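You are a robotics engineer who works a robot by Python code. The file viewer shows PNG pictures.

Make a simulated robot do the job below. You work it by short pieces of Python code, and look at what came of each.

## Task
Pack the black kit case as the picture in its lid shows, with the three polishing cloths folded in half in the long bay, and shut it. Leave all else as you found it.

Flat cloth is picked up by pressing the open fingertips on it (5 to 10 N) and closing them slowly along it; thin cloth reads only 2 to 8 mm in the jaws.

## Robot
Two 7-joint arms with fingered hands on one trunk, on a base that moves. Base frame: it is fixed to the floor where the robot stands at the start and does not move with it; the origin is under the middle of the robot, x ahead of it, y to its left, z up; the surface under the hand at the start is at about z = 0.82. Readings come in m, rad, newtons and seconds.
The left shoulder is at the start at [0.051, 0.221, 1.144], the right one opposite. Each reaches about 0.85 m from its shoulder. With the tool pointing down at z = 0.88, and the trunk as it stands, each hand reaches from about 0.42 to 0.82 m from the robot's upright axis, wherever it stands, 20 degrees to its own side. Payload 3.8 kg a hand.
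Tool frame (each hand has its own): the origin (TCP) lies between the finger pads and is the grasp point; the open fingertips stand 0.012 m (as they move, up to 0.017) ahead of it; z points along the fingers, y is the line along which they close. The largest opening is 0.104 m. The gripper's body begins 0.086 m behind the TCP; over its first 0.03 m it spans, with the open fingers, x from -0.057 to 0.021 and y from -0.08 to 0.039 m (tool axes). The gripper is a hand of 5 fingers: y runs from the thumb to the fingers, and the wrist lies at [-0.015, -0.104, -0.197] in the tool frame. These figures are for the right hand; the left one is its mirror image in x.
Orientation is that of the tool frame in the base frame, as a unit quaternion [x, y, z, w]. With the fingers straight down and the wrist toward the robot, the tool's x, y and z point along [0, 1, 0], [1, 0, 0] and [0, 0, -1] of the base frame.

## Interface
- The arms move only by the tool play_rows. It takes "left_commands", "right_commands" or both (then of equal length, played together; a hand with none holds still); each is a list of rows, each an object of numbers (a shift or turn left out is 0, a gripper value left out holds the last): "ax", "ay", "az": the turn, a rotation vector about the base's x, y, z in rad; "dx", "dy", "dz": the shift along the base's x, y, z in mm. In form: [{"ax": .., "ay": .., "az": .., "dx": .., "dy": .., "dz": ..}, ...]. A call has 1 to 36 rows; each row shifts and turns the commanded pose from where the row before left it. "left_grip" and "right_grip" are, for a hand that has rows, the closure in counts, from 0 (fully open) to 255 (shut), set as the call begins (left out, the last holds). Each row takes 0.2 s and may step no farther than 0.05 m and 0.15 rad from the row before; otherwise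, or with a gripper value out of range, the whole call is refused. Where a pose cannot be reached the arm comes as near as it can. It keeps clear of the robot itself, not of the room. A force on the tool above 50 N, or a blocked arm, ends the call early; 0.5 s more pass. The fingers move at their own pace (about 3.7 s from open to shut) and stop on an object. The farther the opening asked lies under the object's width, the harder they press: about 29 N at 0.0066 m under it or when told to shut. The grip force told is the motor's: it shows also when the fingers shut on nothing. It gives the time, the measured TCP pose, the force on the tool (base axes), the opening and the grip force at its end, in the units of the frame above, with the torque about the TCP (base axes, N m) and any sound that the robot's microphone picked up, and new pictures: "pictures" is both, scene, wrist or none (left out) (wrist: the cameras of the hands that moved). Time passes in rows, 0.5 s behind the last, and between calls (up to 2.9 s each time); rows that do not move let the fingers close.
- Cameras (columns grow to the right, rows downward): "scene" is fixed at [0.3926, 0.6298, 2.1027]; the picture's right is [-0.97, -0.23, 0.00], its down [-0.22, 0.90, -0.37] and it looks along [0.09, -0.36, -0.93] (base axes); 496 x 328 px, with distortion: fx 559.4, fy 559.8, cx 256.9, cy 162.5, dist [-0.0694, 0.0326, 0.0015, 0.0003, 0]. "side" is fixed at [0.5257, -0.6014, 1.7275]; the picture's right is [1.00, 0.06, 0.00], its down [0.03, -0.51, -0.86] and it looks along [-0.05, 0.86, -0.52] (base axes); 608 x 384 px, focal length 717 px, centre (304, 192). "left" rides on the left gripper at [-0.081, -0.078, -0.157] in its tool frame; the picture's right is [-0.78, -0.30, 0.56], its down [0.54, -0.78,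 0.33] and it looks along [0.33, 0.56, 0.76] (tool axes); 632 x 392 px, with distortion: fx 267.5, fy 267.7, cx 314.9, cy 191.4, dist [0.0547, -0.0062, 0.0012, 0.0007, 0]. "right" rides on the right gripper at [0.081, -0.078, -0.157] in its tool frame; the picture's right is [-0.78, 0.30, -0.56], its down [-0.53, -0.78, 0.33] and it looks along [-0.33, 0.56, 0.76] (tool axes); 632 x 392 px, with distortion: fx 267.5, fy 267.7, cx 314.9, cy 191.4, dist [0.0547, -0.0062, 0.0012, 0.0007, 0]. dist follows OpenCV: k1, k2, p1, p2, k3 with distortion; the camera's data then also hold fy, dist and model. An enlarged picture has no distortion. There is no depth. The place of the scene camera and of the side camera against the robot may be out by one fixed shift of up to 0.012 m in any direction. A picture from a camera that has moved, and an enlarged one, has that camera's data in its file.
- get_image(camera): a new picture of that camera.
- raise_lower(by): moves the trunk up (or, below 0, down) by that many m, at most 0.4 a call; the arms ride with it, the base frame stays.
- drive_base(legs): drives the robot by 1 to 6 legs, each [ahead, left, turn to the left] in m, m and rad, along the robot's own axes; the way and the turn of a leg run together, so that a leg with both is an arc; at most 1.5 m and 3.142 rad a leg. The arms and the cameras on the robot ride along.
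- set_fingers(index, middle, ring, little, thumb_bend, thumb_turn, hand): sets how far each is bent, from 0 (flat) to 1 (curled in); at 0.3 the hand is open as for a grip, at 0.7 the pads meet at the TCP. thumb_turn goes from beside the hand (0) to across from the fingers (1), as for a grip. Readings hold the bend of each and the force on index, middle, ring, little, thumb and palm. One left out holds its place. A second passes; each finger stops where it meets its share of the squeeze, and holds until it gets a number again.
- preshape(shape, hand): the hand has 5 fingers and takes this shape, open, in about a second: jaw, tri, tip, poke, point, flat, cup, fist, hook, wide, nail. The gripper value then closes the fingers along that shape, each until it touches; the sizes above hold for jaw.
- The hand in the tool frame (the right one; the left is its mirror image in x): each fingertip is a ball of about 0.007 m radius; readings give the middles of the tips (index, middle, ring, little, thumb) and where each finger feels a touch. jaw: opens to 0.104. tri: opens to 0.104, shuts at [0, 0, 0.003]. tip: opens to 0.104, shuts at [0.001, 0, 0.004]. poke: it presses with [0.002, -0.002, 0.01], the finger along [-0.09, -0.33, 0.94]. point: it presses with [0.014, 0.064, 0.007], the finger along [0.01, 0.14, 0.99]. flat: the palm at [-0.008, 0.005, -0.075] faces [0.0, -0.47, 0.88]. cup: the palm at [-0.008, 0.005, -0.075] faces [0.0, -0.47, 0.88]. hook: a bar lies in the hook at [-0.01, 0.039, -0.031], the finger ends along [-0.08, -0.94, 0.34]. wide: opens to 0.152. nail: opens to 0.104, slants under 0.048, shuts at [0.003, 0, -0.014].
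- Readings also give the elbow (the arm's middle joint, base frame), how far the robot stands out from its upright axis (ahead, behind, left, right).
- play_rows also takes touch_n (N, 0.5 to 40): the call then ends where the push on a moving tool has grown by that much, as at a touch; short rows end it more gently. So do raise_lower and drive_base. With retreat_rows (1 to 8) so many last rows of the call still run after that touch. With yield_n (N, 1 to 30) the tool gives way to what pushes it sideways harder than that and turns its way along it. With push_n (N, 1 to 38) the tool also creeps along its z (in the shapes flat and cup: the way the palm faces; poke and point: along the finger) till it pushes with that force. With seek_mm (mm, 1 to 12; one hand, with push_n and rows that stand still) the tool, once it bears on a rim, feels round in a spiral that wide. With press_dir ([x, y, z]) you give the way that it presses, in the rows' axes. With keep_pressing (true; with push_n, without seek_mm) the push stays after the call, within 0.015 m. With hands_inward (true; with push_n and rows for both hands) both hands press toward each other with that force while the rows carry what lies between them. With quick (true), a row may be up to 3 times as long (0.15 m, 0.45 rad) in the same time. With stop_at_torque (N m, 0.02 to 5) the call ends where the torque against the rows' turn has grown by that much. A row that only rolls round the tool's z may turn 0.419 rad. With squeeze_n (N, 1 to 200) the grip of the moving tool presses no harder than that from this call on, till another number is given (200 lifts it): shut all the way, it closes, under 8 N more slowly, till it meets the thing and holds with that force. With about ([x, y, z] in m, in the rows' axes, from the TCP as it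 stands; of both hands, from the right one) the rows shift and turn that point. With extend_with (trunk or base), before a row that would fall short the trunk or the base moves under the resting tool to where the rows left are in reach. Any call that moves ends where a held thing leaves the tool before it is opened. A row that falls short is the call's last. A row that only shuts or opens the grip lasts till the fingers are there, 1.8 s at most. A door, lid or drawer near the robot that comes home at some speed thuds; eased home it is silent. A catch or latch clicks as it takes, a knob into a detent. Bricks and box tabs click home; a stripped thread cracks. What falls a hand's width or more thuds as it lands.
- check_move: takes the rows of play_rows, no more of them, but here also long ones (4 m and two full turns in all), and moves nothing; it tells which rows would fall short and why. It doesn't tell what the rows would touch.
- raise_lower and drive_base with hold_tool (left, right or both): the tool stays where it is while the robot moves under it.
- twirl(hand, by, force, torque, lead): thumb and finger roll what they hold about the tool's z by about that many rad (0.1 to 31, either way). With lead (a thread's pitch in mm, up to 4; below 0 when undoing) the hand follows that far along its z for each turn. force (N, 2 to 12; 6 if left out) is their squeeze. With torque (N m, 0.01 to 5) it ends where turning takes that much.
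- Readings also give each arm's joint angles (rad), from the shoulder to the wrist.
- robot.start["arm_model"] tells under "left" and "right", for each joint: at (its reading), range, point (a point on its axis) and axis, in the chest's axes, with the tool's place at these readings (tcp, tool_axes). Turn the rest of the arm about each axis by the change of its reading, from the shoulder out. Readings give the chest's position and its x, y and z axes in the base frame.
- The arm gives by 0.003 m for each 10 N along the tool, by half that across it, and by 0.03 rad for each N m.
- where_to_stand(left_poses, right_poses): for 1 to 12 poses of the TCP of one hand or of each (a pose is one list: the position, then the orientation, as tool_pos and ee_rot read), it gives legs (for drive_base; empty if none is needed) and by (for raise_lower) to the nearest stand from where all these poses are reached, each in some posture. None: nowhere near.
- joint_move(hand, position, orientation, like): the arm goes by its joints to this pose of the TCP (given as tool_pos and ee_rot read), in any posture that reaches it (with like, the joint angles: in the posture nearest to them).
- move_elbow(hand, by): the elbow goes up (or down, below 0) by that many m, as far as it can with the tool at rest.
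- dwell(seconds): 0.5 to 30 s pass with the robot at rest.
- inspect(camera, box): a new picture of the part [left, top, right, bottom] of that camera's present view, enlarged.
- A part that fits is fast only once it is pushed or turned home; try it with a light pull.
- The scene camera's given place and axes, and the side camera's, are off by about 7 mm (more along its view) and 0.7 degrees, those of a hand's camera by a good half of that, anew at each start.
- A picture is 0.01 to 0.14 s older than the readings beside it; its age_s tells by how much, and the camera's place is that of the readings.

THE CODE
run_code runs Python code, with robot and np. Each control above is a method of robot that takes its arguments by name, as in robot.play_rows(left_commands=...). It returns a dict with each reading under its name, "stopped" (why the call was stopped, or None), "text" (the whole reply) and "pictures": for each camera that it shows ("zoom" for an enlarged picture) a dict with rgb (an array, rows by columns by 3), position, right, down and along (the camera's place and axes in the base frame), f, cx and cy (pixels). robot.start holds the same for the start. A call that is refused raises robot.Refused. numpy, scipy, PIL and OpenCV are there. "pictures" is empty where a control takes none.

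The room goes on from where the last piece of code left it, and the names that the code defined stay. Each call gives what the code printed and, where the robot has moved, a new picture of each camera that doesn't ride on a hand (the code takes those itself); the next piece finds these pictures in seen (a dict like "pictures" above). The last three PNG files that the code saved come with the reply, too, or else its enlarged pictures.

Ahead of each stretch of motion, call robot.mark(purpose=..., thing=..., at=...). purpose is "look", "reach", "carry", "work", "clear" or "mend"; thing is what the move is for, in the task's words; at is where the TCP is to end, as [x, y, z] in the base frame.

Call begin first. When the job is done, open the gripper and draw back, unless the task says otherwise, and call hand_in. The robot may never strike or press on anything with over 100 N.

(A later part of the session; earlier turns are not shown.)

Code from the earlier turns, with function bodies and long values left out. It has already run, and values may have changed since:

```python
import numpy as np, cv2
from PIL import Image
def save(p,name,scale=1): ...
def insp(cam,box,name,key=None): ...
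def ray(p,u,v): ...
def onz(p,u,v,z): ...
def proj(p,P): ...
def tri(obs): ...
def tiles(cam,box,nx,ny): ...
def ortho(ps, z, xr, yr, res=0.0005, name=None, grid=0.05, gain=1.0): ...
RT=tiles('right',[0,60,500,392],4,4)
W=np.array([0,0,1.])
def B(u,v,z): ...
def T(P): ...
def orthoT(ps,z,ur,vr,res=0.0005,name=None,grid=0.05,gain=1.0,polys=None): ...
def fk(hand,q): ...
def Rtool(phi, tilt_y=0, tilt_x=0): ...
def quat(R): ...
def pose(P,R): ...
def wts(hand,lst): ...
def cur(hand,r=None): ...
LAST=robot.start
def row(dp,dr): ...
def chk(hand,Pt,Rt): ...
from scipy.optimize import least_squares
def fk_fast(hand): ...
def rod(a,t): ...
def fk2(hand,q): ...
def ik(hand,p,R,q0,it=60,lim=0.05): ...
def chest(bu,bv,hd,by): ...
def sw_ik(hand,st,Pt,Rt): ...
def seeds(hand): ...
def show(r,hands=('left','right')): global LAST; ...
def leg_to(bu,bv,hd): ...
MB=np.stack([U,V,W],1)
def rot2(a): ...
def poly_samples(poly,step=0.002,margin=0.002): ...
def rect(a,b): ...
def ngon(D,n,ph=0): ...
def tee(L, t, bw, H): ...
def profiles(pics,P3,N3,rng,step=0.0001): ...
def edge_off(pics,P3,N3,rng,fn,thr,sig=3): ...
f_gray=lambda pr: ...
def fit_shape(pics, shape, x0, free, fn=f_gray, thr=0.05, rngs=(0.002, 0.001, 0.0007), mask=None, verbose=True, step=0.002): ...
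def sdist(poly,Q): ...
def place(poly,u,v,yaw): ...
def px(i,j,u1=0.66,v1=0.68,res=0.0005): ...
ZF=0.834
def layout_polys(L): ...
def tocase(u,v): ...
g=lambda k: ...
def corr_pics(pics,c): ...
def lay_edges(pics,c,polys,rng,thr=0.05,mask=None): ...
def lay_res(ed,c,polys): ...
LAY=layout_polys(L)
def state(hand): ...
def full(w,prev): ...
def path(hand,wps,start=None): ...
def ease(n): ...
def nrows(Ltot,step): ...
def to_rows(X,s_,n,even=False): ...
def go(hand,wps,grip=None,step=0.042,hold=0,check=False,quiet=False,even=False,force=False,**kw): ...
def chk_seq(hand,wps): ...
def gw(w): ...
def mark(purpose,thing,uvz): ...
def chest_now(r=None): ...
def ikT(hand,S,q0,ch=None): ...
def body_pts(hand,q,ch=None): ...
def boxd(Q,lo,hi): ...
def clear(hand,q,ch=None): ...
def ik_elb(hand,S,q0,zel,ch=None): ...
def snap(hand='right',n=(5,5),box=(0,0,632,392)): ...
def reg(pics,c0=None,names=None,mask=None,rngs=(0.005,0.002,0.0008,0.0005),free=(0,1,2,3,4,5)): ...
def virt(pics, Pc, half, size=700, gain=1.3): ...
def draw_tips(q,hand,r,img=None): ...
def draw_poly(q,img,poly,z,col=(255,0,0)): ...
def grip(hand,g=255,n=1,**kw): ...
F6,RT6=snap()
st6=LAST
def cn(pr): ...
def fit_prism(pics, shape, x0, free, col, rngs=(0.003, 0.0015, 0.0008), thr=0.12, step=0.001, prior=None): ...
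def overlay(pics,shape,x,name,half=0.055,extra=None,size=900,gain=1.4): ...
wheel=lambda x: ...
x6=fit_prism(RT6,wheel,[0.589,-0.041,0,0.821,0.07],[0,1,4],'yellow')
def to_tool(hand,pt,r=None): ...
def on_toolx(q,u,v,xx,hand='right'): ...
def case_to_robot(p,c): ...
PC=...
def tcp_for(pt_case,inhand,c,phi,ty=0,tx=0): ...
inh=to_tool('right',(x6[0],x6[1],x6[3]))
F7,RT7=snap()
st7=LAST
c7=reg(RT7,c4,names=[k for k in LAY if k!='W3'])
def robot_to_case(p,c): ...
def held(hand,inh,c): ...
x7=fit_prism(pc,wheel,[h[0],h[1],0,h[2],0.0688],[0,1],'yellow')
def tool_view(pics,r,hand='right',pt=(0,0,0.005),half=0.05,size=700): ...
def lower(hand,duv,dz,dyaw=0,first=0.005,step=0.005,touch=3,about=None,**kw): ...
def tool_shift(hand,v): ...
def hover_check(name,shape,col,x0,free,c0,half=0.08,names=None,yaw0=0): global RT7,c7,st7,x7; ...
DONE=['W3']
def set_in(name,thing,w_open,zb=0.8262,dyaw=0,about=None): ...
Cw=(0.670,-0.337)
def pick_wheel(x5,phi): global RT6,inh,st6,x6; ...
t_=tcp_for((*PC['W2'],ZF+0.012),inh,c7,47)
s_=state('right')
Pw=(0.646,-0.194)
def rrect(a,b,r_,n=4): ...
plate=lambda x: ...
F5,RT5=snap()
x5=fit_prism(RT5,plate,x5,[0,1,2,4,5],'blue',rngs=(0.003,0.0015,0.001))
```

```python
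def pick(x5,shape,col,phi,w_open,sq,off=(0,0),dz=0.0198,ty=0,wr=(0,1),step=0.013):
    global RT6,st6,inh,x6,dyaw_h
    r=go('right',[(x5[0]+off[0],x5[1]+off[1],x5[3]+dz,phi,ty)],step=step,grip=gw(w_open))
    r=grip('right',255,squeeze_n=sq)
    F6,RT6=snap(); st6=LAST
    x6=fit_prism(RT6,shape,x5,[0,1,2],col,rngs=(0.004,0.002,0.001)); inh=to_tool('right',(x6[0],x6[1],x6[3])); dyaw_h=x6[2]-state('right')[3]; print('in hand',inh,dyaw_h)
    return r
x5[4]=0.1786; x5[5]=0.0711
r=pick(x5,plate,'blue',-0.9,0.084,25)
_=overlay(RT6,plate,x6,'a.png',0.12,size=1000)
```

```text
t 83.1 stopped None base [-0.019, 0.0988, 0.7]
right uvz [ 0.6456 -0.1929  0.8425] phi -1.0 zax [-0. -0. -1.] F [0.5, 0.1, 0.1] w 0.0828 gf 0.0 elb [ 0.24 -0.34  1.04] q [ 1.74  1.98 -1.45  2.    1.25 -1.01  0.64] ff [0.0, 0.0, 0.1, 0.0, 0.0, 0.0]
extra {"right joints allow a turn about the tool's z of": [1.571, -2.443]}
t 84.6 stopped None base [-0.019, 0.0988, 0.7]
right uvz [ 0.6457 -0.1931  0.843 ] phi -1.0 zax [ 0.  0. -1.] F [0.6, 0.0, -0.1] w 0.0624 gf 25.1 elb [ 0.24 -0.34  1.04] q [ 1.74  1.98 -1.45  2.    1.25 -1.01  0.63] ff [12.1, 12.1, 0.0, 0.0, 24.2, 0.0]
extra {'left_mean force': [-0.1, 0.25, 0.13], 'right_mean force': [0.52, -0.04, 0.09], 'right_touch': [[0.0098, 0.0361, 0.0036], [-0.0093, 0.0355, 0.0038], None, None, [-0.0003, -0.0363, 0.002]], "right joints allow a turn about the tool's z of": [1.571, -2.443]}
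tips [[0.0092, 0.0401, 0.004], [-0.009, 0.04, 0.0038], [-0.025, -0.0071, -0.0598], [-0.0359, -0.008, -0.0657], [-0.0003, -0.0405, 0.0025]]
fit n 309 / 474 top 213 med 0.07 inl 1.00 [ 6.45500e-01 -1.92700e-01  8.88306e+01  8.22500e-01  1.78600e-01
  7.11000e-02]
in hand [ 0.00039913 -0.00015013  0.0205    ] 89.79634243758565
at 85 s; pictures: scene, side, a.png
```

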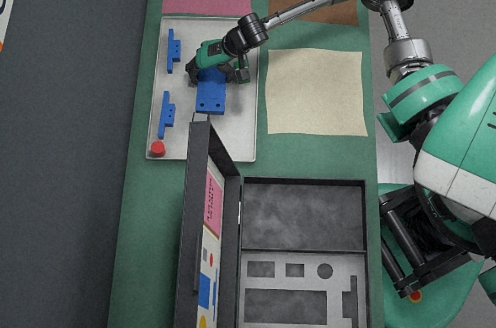

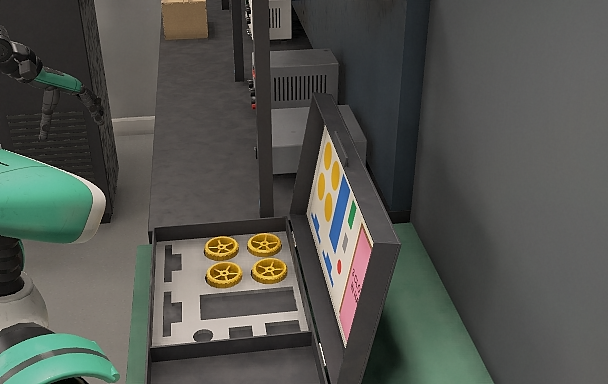

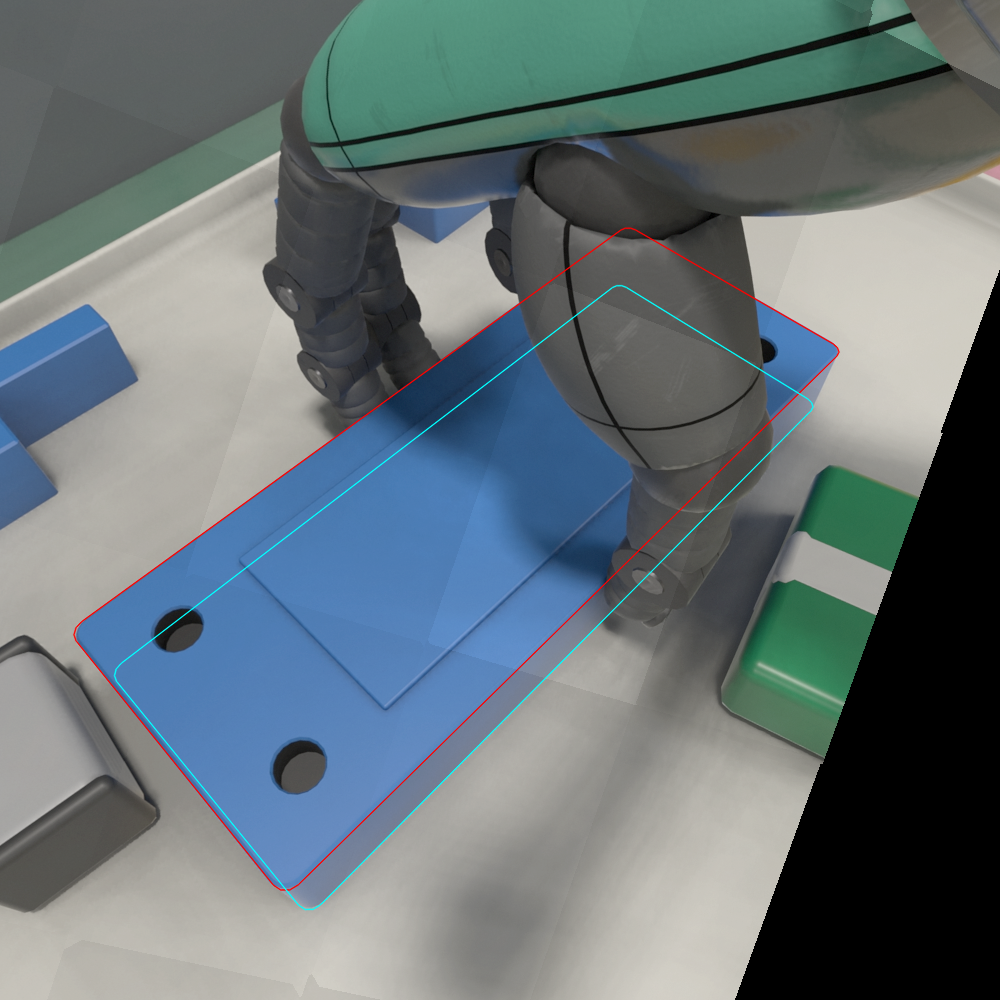

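```python
ph=180-np.degrees(c7[2])-dyaw_h
t_=tcp_for((*PC['plate'],ZF+0.010),inh,c7,ph); print(t_,ph)
mark('carry','blue plate',t_-[0,0,0.02])
s_=state('right')
r=go('right',[(s_[0],s_[1],0.88,s_[3]),(0.56,-0.13,0.92,40),(0.458,0.04,0.93,84),(0.458,0.28,0.925,ph),(t_[0],t_[1]-0.006,0.895,ph),(*t_,ph)])
hover_check('plate',plate,'blue',x6,[0,1,2],c7,half=0.13,yaw0=180,names=['green','motor','red','p1','p2'])
```

```text
[0.45888432 0.37106951 0.86237543] 89.3991006134159
t 89.9 stopped None base [-0.019, 0.0988, 0.7]
right uvz [0.4587 0.3721 0.861 ] phi 89.5 zax [-0.01  0.   -1.  ] F [0.4, 0.1, -1.2] w 0.06 gf 25.1 elb [ 0.48 -0.06  1.04] q [ 1.91  0.62 -1.53  1.81  1.54 -0.98  0.15] ff [13.3, 12.6, 0.0, 0.0, 25.8, 0.1]
extra {'right_touch': [[0.0078, 0.0364, 0.0041], [-0.0093, 0.0361, 0.0037], None, None, [0.0001, -0.0359, 0.0038]], "right joints allow a turn about the tool's z of": [3.142, -2.618]}
reg n 350 med 0.05 inl 0.97 [ 0.08 -0.51  0.79] [-0.6 -1.7  2.3]
pred [0.4575 0.3702 0.8428] target [0.458 0.37 ]
fit n 283 / 474 top 182 med 0.09 inl 0.92 [4.569000e-01 3.700000e-01 1.802035e+02 8.428000e-01 1.786000e-01
 7.110000e-02]
at 90 s; pictures: scene, side, a.png
```

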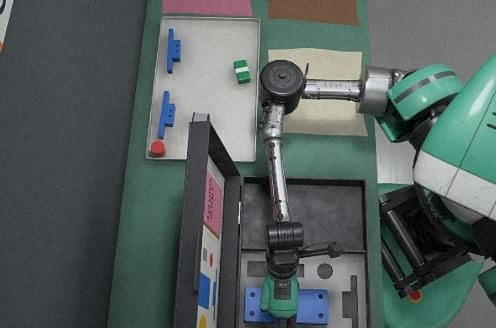

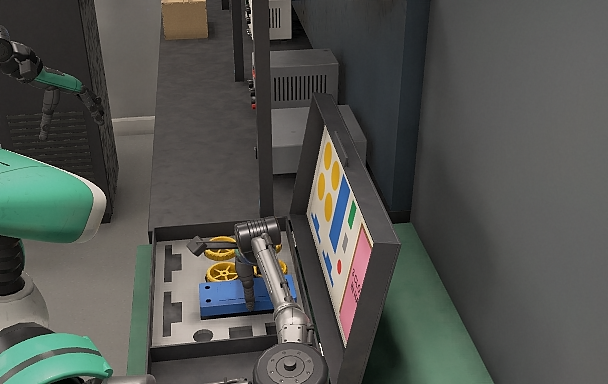

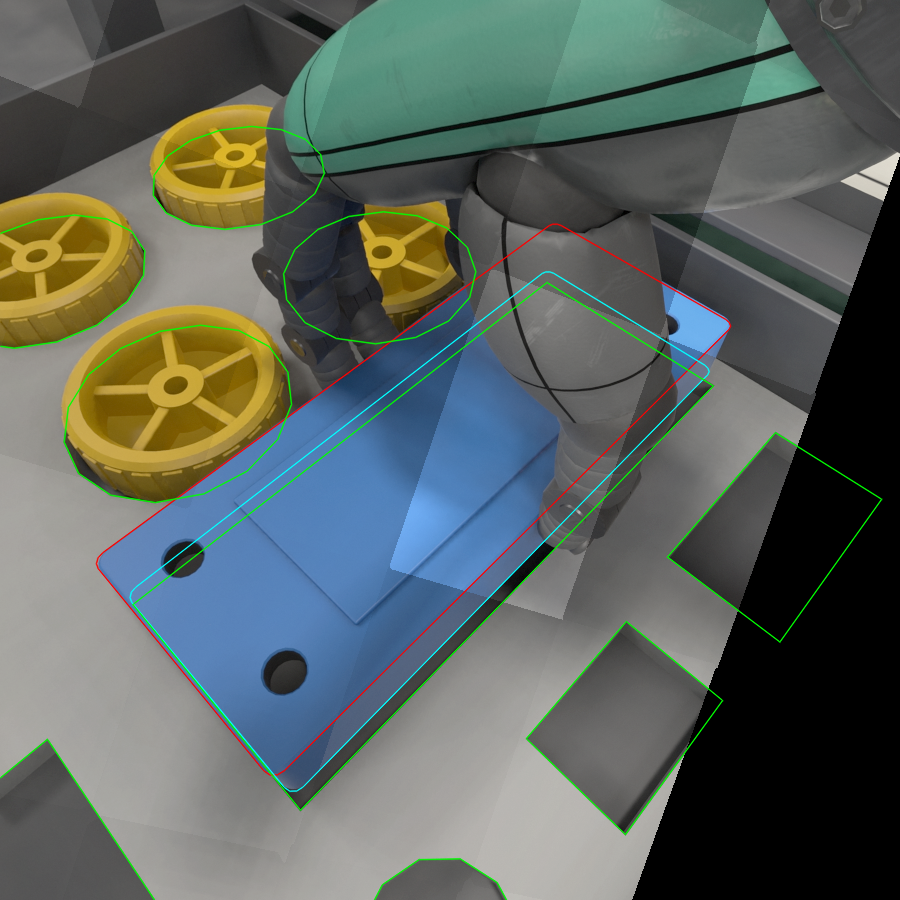

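```python
x7[0]+=0.0005
set_in('plate','blue plate',0.076,dyaw=-0.2)
s_=state('right')
Gw=(0.5695,-0.2235); mark('reach','green block',(*Gw,0.842))
r=go('right',[(s_[0],s_[1],s_[2]+0.03),(s_[0],s_[1]-0.01,s_[2]+0.055),(0.46,0.26,0.92,87),(0.465,0.06,0.925,78),(0.53,-0.12,0.915,42),(*Gw,0.882,14)])
F5,RT5=snap()
green=lambda x:(place(rrect(x[4],x[5],0.003),x[0],x[1],x[2]),x[3]+x[6]-0.001,x[3]+0.001)
x5=fit_prism(RT5,green,[*Gw,104,0.8228,0.059,0.033,0.02],[0,1,2],'green',rngs=(0.006,0.003,0.0015),thr=0.06); x5=fit_prism(RT5,green,x5,[0,1,2,4,5],'green',rngs=(0.003,0.0015,0.001),thr=0.06); _=overlay(RT5,green,x5,'a.png',0.06)
p=insp('side',[150,220,320,360],'b.png')
```

```text
corr [ 0.0006 -0.    ] need 0.0166
t 91.2 stopped None base [-0.019, 0.0988, 0.7]
right uvz [0.4598 0.3722 0.845 ] phi 89.4 zax [-0.01  0.   -1.  ] F [-0.1, 0.1, -1.4] w 0.06 gf 25.3 elb [ 0.48 -0.06  1.03] q [ 1.88  0.63 -1.55  1.81  1.51 -0.96  0.14] ff [13.2, 12.6, 0.1, 0.0, 25.8, 0.0]
extra {'right_touch': [[0.008, 0.0366, 0.0035], [-0.0087, 0.0358, 0.0041], None, None, [0.0005, -0.0355, 0.0034]], "right joints allow a turn about the tool's z of": [3.142, -2.618]}
sank 0.016
t 92.5 stopped None base [-0.019, 0.0988, 0.7]
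right uvz [0.4593 0.3718 0.8455] phi 89.4 zax [-0.01  0.   -1.  ] F [0.2, -0.3, 0.4] w 0.077 gf 0.0 elb [ 0.48 -0.06  1.03] q [ 1.88  0.63 -1.55  1.82  1.51 -0.96  0.15] ff [0.1, 0.0, 0.1, 0.0, 0.1, 0.0]
extra {'left_mean force': [-0.09, 0.03, 0.31], 'right_mean force': [-0.02, -0.09, -0.46], "right joints allow a turn about the tool's z of": [3.142, -2.618]}
tips [[0.0092, 0.045, 0.0038], [-0.0093, 0.046, 0.0037], [-0.0247, -0.0062, -0.0583], [-0.0372, -0.0074, -0.0652], [-0.0001, -0.0469, 0.0029]]
t 97.1 stopped None base [-0.019, 0.0988, 0.7]
right uvz [ 0.5688 -0.2238  0.8817] phi 14.0 zax [ 0. -0. -1.] F [0.6, 0.4, 0.4] w 0.0762 gf 0.0 elb [ 0.16 -0.34  1.03] q [ 1.9   2.27 -1.44  2.12  1.57 -1.09  0.11] ff [0.0, 0.0, 0.0, 0.0, 0.0, 0.0]
extra {"right joints allow a turn about the tool's z of": [1.745, -1.92]}
fit n 121 / 158 top 62 med 0.19 inl 0.74 [ 5.708e-01 -2.224e-01  1.037e+02  8.228e-01  5.900e-02  3.300e-02
  2.000e-02]
fit n 125 / 160 top 63 med 0.05 inl 0.98 [ 5.707000e-01 -2.222000e-01  1.039818e+02  8.228000e-01  5.980000e-02
  3.340000e-02  2.000000e-02]
b.png (384, 608, 3) 1965.4 493.3 -76.8
at 97 s; pictures: scene, side, a.png, b.png
```

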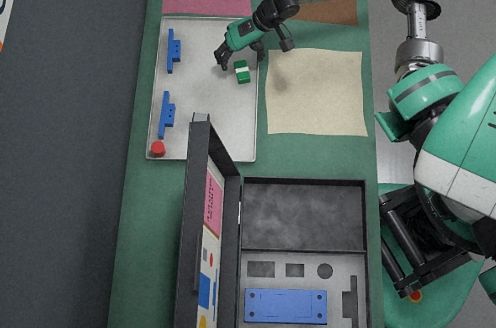

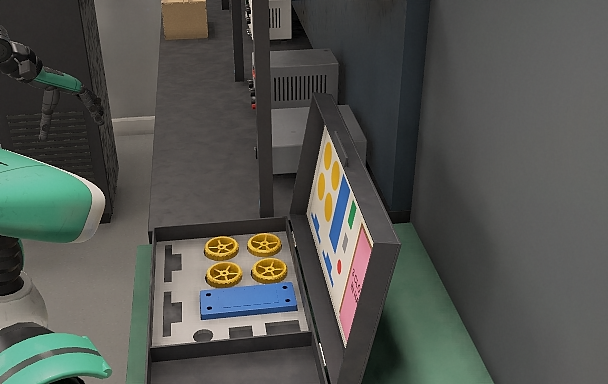

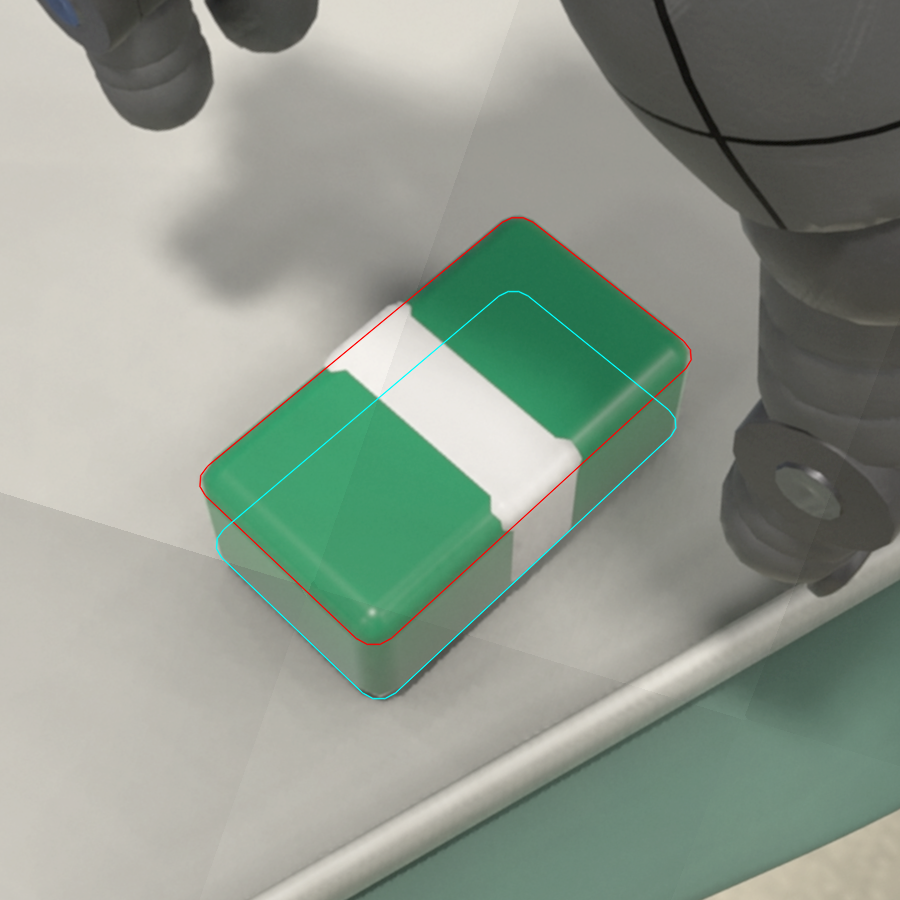

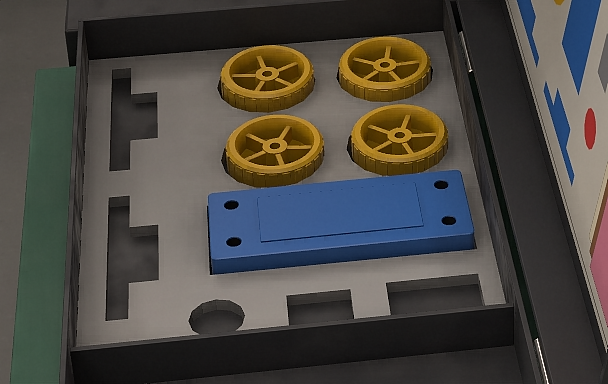

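```python
x5[6]=0.0215; x5=fit_prism(RT5,green,x5,[0,1,2,4,5],'green',rngs=(0.002,0.001),thr=0.06)
r=pick(x5,green,'green',x5[2]-90,0.045,15,step=0.011)
P,R=cur('right'); q=virt(RT6,P+W*0.01,0.065,900); img=draw_tips(q,'right',LAST); draw_poly(q,img,*green(x6)[:2]); draw_poly(q,img,green(x6)[0],green(x6)[2],(0,255,255)); Image.fromarray(img).save('a.png')
```

```text
fit n 120 / 156 top 60 med 0.05 inl 0.98 [ 5.703000e-01 -2.219000e-01  1.039659e+02  8.228000e-01  5.890000e-02
  3.270000e-02  2.150000e-02]
t 98.5 stopped None base [-0.019, 0.0988, 0.7]
right uvz [ 0.5707 -0.2223  0.8424] phi 14.1 zax [ 0. -0. -1.] F [0.0, 0.0, 0.3] w 0.0438 gf 0.0 elb [ 0.15 -0.34  1.03] q [ 1.87  2.28 -1.54  2.13  1.51 -0.96  0.12] ff [0.1, 0.1, 0.0, 0.0, 0.0, 0.1]
extra {"right joints allow a turn about the tool's z of": [1.92, -2.269]}
t 100.2 stopped None base [-0.019, 0.0988, 0.7]
right uvz [ 0.571  -0.2224  0.8423] phi 14.1 zax [ 0. -0. -1.] F [0.1, -0.2, 0.4] w 0.0304 gf 15.4 elb [ 0.15 -0.34  1.03] q [ 1.87  2.27 -1.54  2.13  1.51 -0.96  0.12] ff [6.4, 6.7, 0.0, 0.0, 13.0, 0.0]
extra {'left_mean force': [-0.14, 0.15, 0.28], 'right_mean force': [0.22, -0.16, 0.39], 'right_touch': [[0.0098, 0.0171, 0.0028], [-0.0083, 0.0161, 0.0047], None, None, [-0.0003, -0.0179, 0.0028]], "right joints allow a turn about the tool's z of": [1.92, -2.269]}
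tips [[0.0086, 0.0212, 0.0042], [-0.009, 0.021, 0.0034], [-0.0255, -0.0067, -0.0604], [-0.0363, -0.0077, -0.0673], [0.0004, -0.023, 0.003]]
fit n 40 / 156 top 33 med 0.13 inl 0.80 [ 5.708000e-01 -2.214000e-01  1.021268e+02  8.228000e-01  5.890000e-02
  3.270000e-02  2.150000e-02]
in hand [1.08759545e-03 4.16536289e-05 1.94953678e-02] 88.04036377559595
at 100 s; pictures: scene, side, a.png
```

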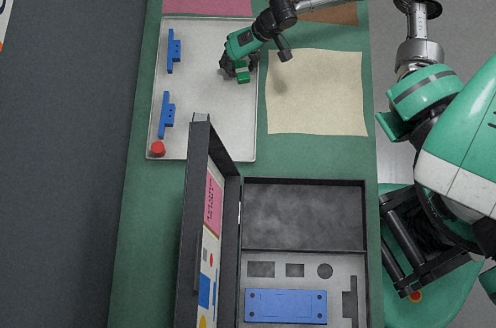

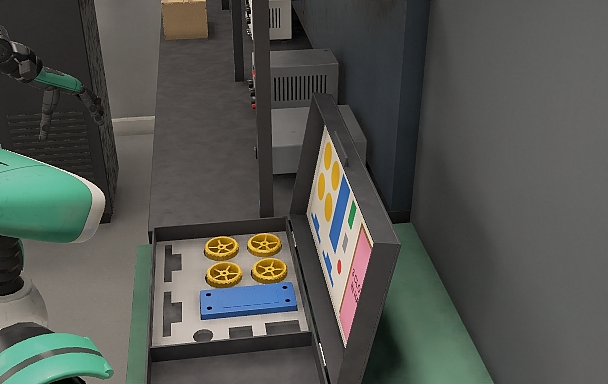

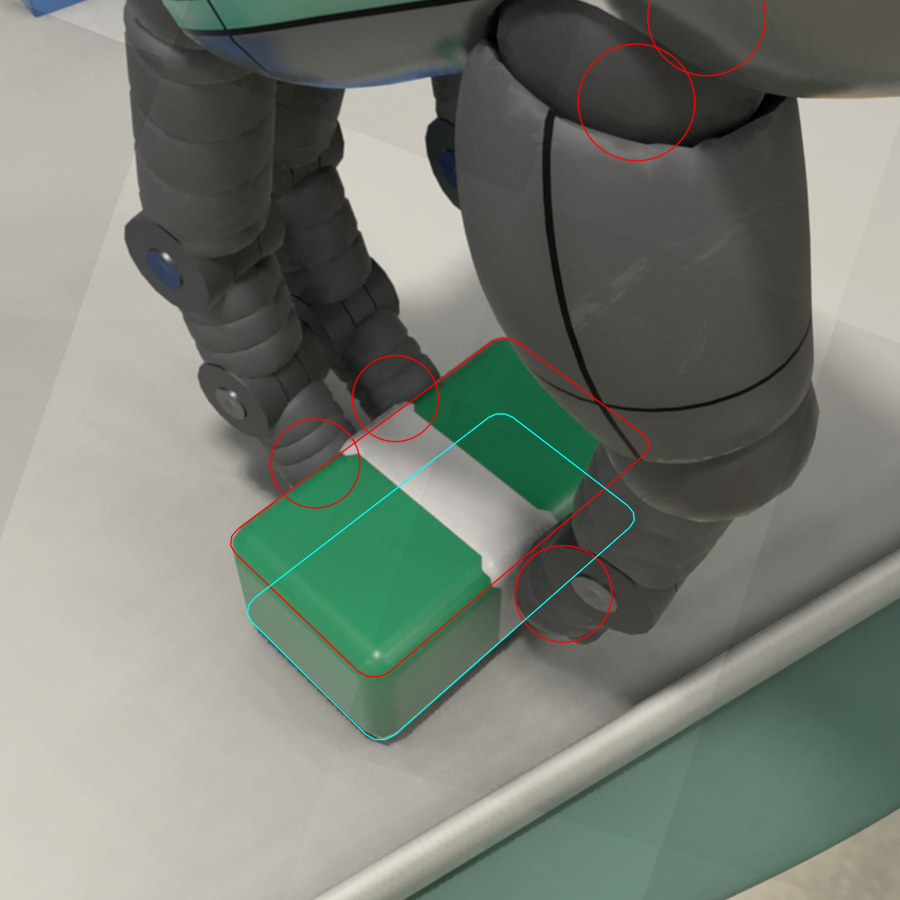

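```python
print('PIP',on_toolx(q,163,268,0.017),'DIP',on_toolx(q,230,402,0.016),'thumb IP',on_toolx(q,592,592,0.009))
x6=fit_prism(RT6,green,x6,[0,1,2],'green',rngs=(0.002,0.001),thr=0.04); inh=to_tool('right',(x6[0],x6[1],x6[3])); dyaw_h=x6[2]-state('right')[3]; print(inh,dyaw_h)
ph=180-np.degrees(c7[2])-dyaw_h
t_=tcp_for((*PC['green'],ZF+0.012),inh,c7,ph); print(t_,ph)
mark('carry','green block',t_-[0,0,0.02])
s_=state('right')
r=go('right',[(s_[0],s_[1],0.875,s_[3]),(0.53,-0.12,0.915,45),(0.465,0.06,0.925,82),(0.495,0.22,0.92,ph),(t_[0],t_[1]-0.003,0.895,ph),(*t_,ph)])
def hover_check(name,shape,col,x0,free,c0,half=0.08,names=None,yaw0=0,thr=0.05,regfree=(0,1,2,3,4,5)):
    global RT7,c7,x7,st7
    F7,RT7=snap(); st7=LAST
    c7=reg(RT7,c0,names=names or [k for k in LAY if k!=name and k not in DONE],rngs=(0.004,0.002,0.0008,0.0005),free=regfree); pc=corr_pics(RT7,c7)
    h=held('right',inh,c7); print('pred',h.round(4),'yaw',round(state('right')[3]+dyaw_h+np.degrees(c7[2]),2),'target',np.round(PC[name],4))
    x=np.array(x0,float); x[0],x[1],x[3]=h; x[2]=yaw0
    x7=fit_prism(pc,shape,x,free,col,thr=thr,rngs=(0.002,0.001))
    _=overlay(pc,shape,x7,'a.png',half,extra=[(p,ZF) for p in LAY.values()])
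hover_check('green',green,'green',x6,[0,1,2],c7,half=0.07,yaw0=180)
```

```text
PIP [ 0.017   0.038  -0.0329] DIP [ 0.016  0.03  -0.01 ] thumb IP [ 0.009  -0.0332 -0.0192]
fit n 84 / 156 top 36 med 0.10 inl 0.90 [ 5.705000e-01 -2.214000e-01  1.019049e+02  8.228000e-01  5.890000e-02
  3.270000e-02  2.150000e-02]
[ 0.00116272 -0.00026435  0.0194949 ] 87.81854179781969
[0.51564375 0.2904656  0.86275512] 91.39556821602294
t 104.5 stopped None base [-0.019, 0.0988, 0.7]
right uvz [0.5151 0.2911 0.8629] phi 91.4 zax [-0.  0. -1.] F [-0.5, 0.1, -0.7] w 0.0304 gf 15.1 elb [ 0.47 -0.14  1.04] q [ 1.88  0.88 -1.51  1.85  1.7  -1.   -0.16] ff [6.4, 6.7, 0.0, 0.1, 13.2, 0.0]
extra {'right_touch': [[0.0092, 0.0166, 0.0023], [-0.0088, 0.0167, 0.0045], None, None, [0.0002, -0.0181, 0.0029]], "right joints allow a turn about the tool's z of": [3.142, -2.618]}
reg n 159 med 0.04 inl 1.00 [-0.09 -0.09  0.86] [-0.4 -1.5  1.4]
pred [0.5146 0.2902 0.845 ] yaw 180.11 target [0.5149 0.2892]
fit n 84 / 156 top 36 med 0.12 inl 0.86 [5.139000e-01 2.906000e-01 1.809906e+02 8.450000e-01 5.890000e-02
 3.270000e-02 2.150000e-02]
at 104 s; pictures: scene, side, a.png
```

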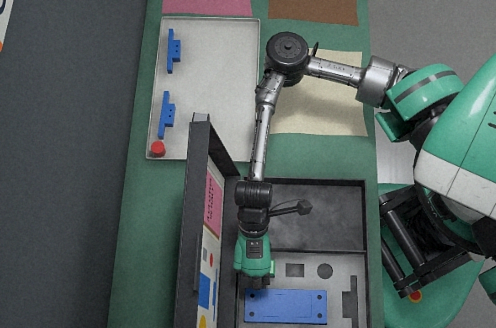

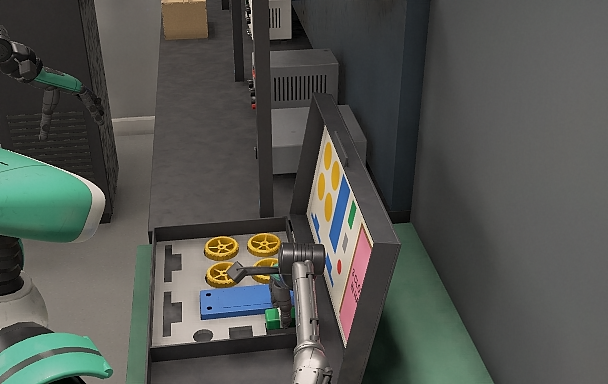

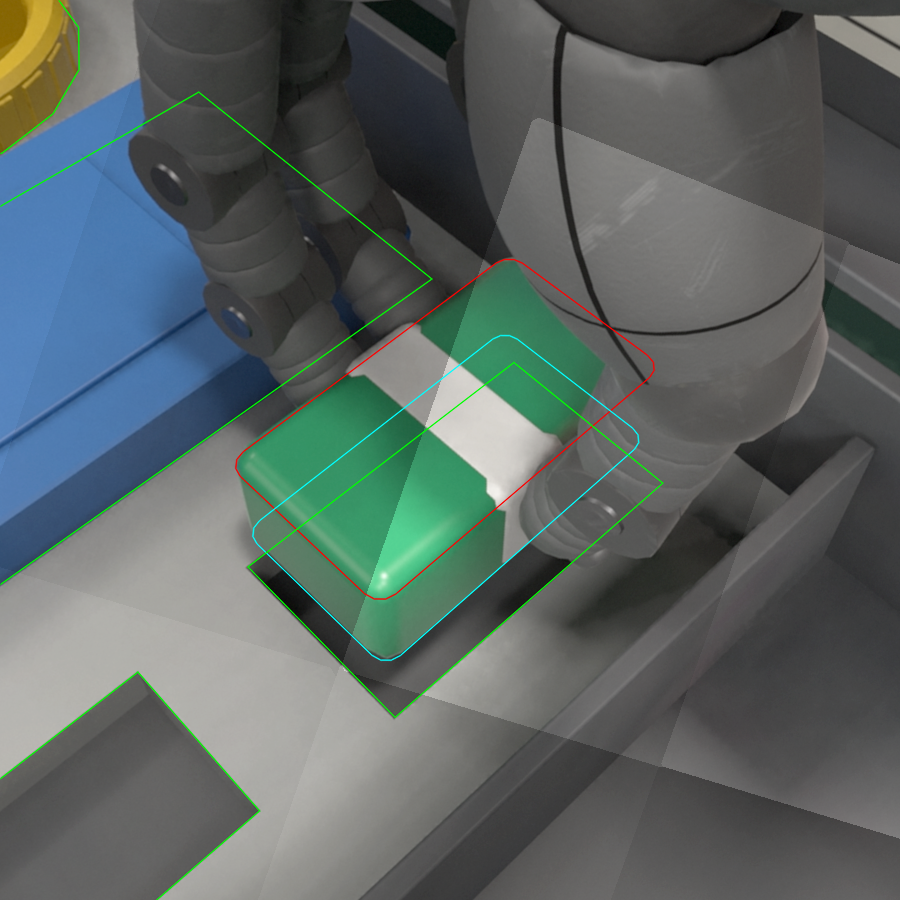

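```python
x7[0]+=0.0005; x7[1]-=0.0002
set_in('green','green block',0.038,zb=0.829,dyaw=-0.5)
s_=state('right')
Mw=(0.671,-0.082); mark('reach','grey block',(*Mw,0.844))
r=go('right',[(s_[0],s_[1],s_[2]+0.03),(s_[0]-0.004,s_[1]-0.008,s_[2]+0.055),(0.49,0.2,0.92,90),(0.47,0.04,0.925,85),(0.56,-0.06,0.915,84),(*Mw,0.885,84)],grip=gw(0.041))
F5,RT5=snap()
q=virt(RT5,B(*Mw,0.835),0.045,900); Image.fromarray(q['rgb']).save('a.png'); qm=q
p=insp('side',[150,220,320,360],'b.png')
```

```text
corr [ 0.0004 -0.0011] need 0.016
t 105.7 stopped None base [-0.019, 0.0988, 0.7]
right uvz [0.5165 0.29   0.8464] phi 90.7 zax [ 0.  0. -1.] F [0.4, 0.2, -0.5] w 0.0304 gf 15.1 elb [ 0.47 -0.14  1.03] q [ 1.86  0.89 -1.52  1.86  1.67 -0.97 -0.15] ff [6.5, 6.8, 0.0, 0.0, 13.0, 0.0]
extra {'right_touch': [[0.0096, 0.017, 0.0028], [-0.009, 0.0163, 0.0038], None, None, [0.0001, -0.018, 0.0033]], "right joints allow a turn about the tool's z of": [3.142, -2.793]}
sank 0.0165
t 107.2 stopped None base [-0.019, 0.0988, 0.7]
right uvz [0.5165 0.2899 0.8468] phi 90.7 zax [ 0.  0. -1.] F [0.3, 0.0, 0.2] w 0.0364 gf 0.0 elb [ 0.47 -0.14  1.03] q [ 1.86  0.89 -1.52  1.86  1.67 -0.97 -0.15] ff [0.1, 0.1, 0.1, 0.0, 0.0, 0.0]
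extra {'left_mean force': [-0.16, 0.2, 0.3], 'right_mean force': [0.24, 0.22, -0.01], "right joints allow a turn about the tool's z of": [3.142, -2.793]}
tips [[0.0095, 0.0261, 0.0046], [-0.0089, 0.0265, 0.0039], [-0.0257, -0.0066, -0.0574], [-0.0368, -0.0069, -0.0641], [0.0001, -0.0264, 0.0032]]
t 111.3 stopped None base [-0.019, 0.0988, 0.7]
right uvz [ 0.67   -0.082   0.8851] phi 84.0 zax [-0.   -0.01 -1.  ] F [0.1, 0.5, 0.8] w 0.0406 gf 0.1 elb [ 0.36 -0.29  1.03] q [ 1.86  1.52 -1.41  1.43  2.11 -1.41 -1.06] ff [0.0, 0.1, 0.0, 0.1, 0.1, 0.0]
extra {"right joints allow a turn about the tool's z of": [2.618, -1.047]}
b.png (384, 608, 3) 1965.4 493.3 -76.8
at 111 s; pictures: scene, side, a.png, b.png
```

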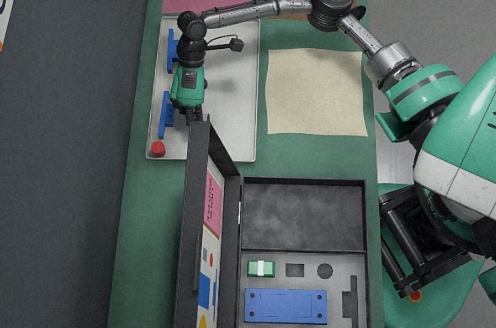

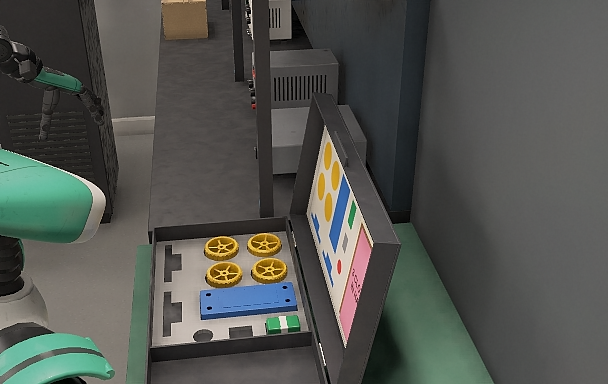

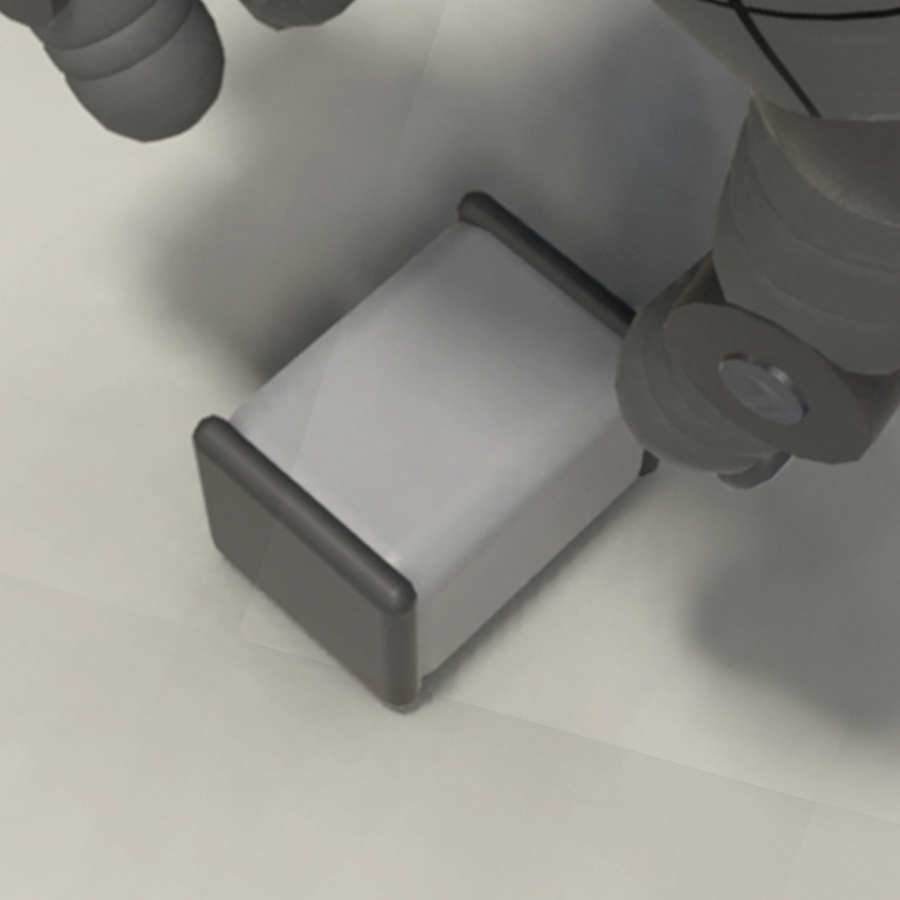

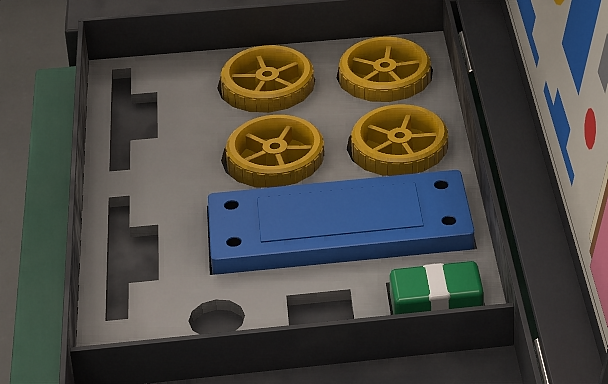

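```python
def mot_pts(x,e=0.0016):
    a,b=x[4]/2-e,x[5]/2-e
    loc=np.array([[-a,b,x[6]-e],[-a,-b,x[6]-e],[-a,-b,e],[-a,b,e],[a,b,x[6]-e],[a,-b,x[6]-e],[a,-b,e]])
    return np.c_[place(loc[:,:2],x[0],x[1],x[2]),loc[:,2]+x[3]]
def fit_mot(q,pix,x0,free):
    x=np.array(x0,float); idx=list(pix); px_=np.array([pix[i] for i in idx],float)
    def res(y):
        xx=x.copy(); xx[free]=y; return (proj(q,mot_pts(xx)[idx]@MB.T)[0]-px_).ravel()
    sol=least_squares(res,x[free],x_scale=np.where(np.array(free)==2,1,0.001)); x[free]=sol.x; print(x.round(4),np.abs(sol.fun).max().round(1)); return x
motor=lambda x:(place(rrect(x[4],x[5],0.0016),x[0],x[1],x[2]),x[3]+x[6]-0.0007,x[3]+0.0007)
x5=fit_mot(qm,{0:(211,433),1:(398,592),2:(402,697),3:(229,540),4:(475,209),6:(645,462)},[*Mw,-6,0.8215,0.039,0.027,0.022],[0,1,2,4,5,6])
_=overlay(RT5,motor,x5,'a.png',0.045)
```

```text
[ 0.6706 -0.0809 -6.6293  0.8215  0.0395  0.0279  0.0261] 4.7
at 111 s; pictures: a.png
```

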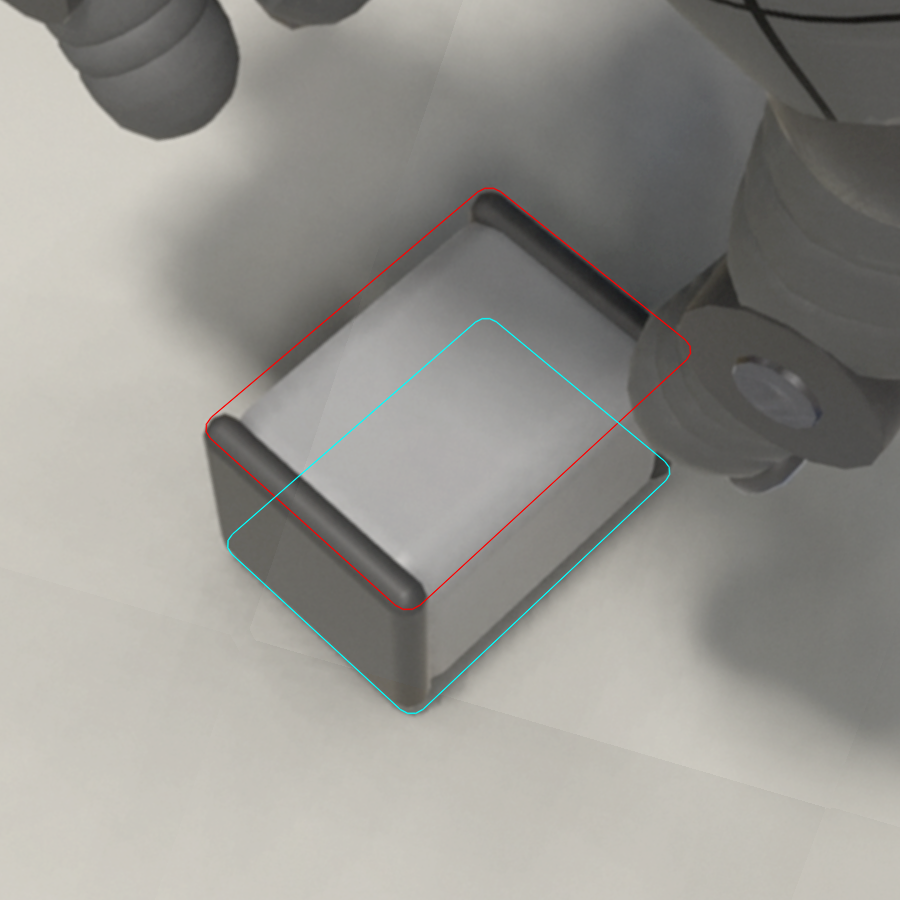

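```python
x5=fit_mot(qm,{0:(211,433),1:(398,592),2:(402,697),3:(229,540),4:(475,209),6:(645,462)},[*Mw,-6,0.8225,0.0392,0.0275,0.026],[0,1,2,6])
r=go('right',[(x5[0],x5[1],x5[3]+0.021,x5[2]+90)],step=0.016)
r=grip('right',255,squeeze_n=12)
F6,RT6=snap(); st6=LAST
q=virt(RT6,B(x5[0],x5[1],0.835),0.045,900); qm=q; img=q['rgb'].copy()
for uv in proj(q,mot_pts(x5)@MB.T)[0]: cv2.circle(img,tuple(np.round(uv).astype(int)),3,(255,0,0),1); print(uv.round())
Image.fromarray(img).save('a.png')
```

```text
[ 0.6701 -0.0812 -6.5895  0.8225  0.0392  0.0275  0.0262] 3.8
t 112.5 stopped None base [-0.019, 0.0988, 0.7]
right uvz [ 0.6696 -0.0812  0.843 ] phi 83.4 zax [-0.  0. -1.] F [0.3, -0.1, 0.6] w 0.0406 gf 0.1 elb [ 0.36 -0.29  1.03] q [ 1.77  1.53 -1.44  1.45  2.14 -1.3  -1.12] ff [0.0, 0.1, 0.0, 0.1, 0.0, 0.1]
extra {"right joints allow a turn about the tool's z of": [3.84, -1.92]}
t 114.2 stopped None base [-0.019, 0.0988, 0.7]
right uvz [ 0.6697 -0.0812  0.8434] phi 83.4 zax [-0.    0.01 -1.  ] F [0.4, -0.1, 0.8] w 0.0228 gf 11.4 elb [ 0.36 -0.29  1.03] q [ 1.77  1.53 -1.44  1.45  2.14 -1.3  -1.12] ff [4.5, 6.9, 0.1, 0.1, 11.6, 0.1]
extra {'left_mean force': [0.01, 0.15, 0.26], 'right_mean force': [0.25, -0.04, 0.73], 'right_touch': [[0.0089, 0.0125, 0.0036], [-0.0073, 0.012, 0.004], None, None, [0.0003, -0.0148, 0.0028]], "right joints allow a turn about the tool's z of": [3.84, -1.92]}
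tips [[0.0082, 0.0185, 0.0038], [-0.0082, 0.017, 0.0045], [-0.0249, -0.0074, -0.0597], [-0.0355, -0.0084, -0.0657], [0.0002, -0.0202, 0.003]]
[223. 416.]
[408. 571.]
[412. 692.]
[244. 546.]
[487. 208.]
[671. 340.]
[651. 473.]
at 114 s; pictures: scene, side, a.png
```

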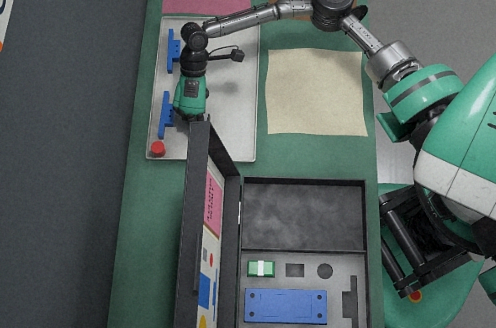

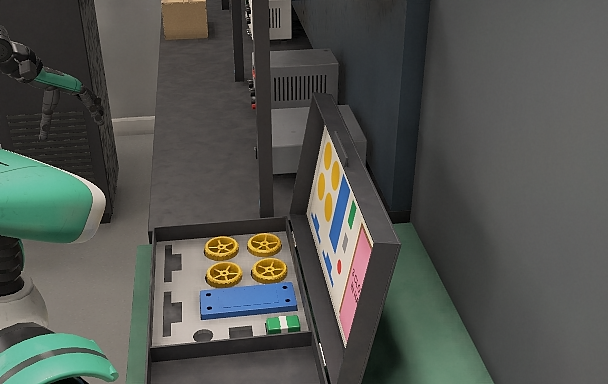

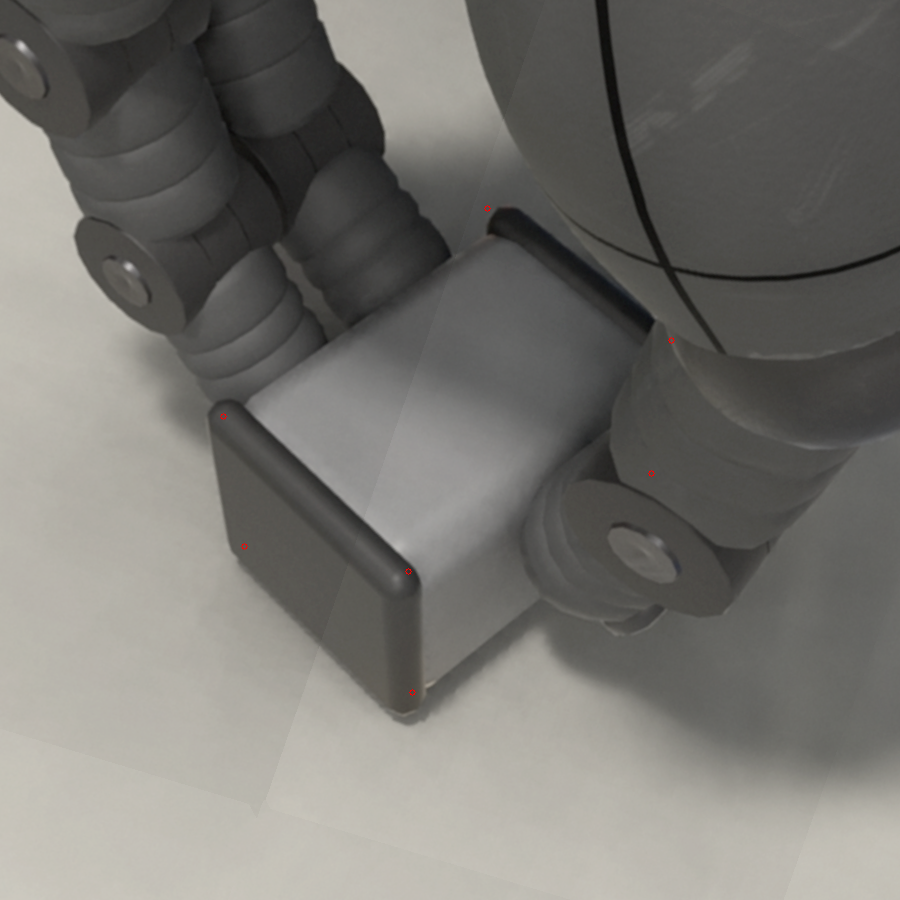

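```python
x6=fit_mot(qm,{0:(226,417),1:(403,581),2:(406,702),3:(246,548),4:(505,224)},x5,[0,1,2])
inh=to_tool('right',(x6[0],x6[1],x6[3])); dyaw_h=x6[2]-state('right')[3]; print(inh,dyaw_h)
ph=0-np.degrees(c7[2])-dyaw_h
t_=tcp_for((*PC['motor'],ZF+0.010),inh,c7,ph); print(t_,ph)
mark('carry','grey block',t_-[0,0,0.02])
s_=state('right')
r=go('right',[(s_[0],s_[1],0.875,s_[3]),(0.56,-0.06,0.915,84),(0.46,0.05,0.925,87),(0.445,0.22,0.92,ph),(t_[0],t_[1]-0.003,0.895,ph),(*t_,ph)])
F7,RT7=snap(); st7=LAST
c7=reg(RT7,c7,names=['red','p1','p2'],rngs=(0.004,0.002,0.0008,0.0005)); pc=corr_pics(RT7,c7)
h=held('right',inh,c7); x7=x6.copy(); x7[0],x7[1],x7[3]=h; x7[2]=state('right')[3]+dyaw_h+np.degrees(c7[2]); print(x7.round(4),PC['motor'])
q=virt(pc,B(x7[0],x7[1],0.85),0.045,900); qm=q; img=q['rgb'].copy()
for uv in proj(q,mot_pts(x7)@MB.T)[0]: cv2.circle(img,tuple(np.round(uv).astype(int)),3,(255,0,0),1); print(uv.round())
for p in LAY.values(): draw_poly(q,img,p,ZF,(0,255,0))
Image.fromarray(img).save('a.png')
```

```text
[ 0.6693 -0.0826 -9.7165  0.8225  0.0392  0.0275  0.0262] 3.8
[ 0.00011083 -0.00152375  0.02089154] -93.1043941450855
[0.43734317 0.29258237 0.86339744] 92.24795407329997
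t 118.1 stopped None base [-0.019, 0.0988, 0.7]
right uvz [0.4373 0.2933 0.8628] phi 92.2 zax [ 0. -0. -1.] F [-0.1, 0.0, -0.3] w 0.023 gf 11.9 elb [ 0.47 -0.14  1.04] q [ 1.91  0.89 -1.53  2.09  1.57 -0.98  0.1 ] ff [4.5, 7.7, 0.1, 0.1, 12.2, 0.1]
extra {'right_touch': [[0.0088, 0.0133, 0.0037], [-0.009, 0.0119, 0.0037], None, None, [0.0005, -0.016, 0.0028]], "right joints allow a turn about the tool's z of": [2.793, -2.967]}
reg n 266 med 0.02 inl 1.00 [ 0.08 -0.42  0.79] [-0.1 -1.3  1.9]
[ 0.4383  0.29   -0.0671  0.8435  0.0392  0.0275  0.0262] (np.float64(0.43804918257623554), np.float64(0.2892465073159745))
[217. 377.]
[400. 539.]
[405. 662.]
[238. 509.]
[494. 168.]
[678. 308.]
[657. 444.]
at 118 s; pictures: scene, side, a.png
```

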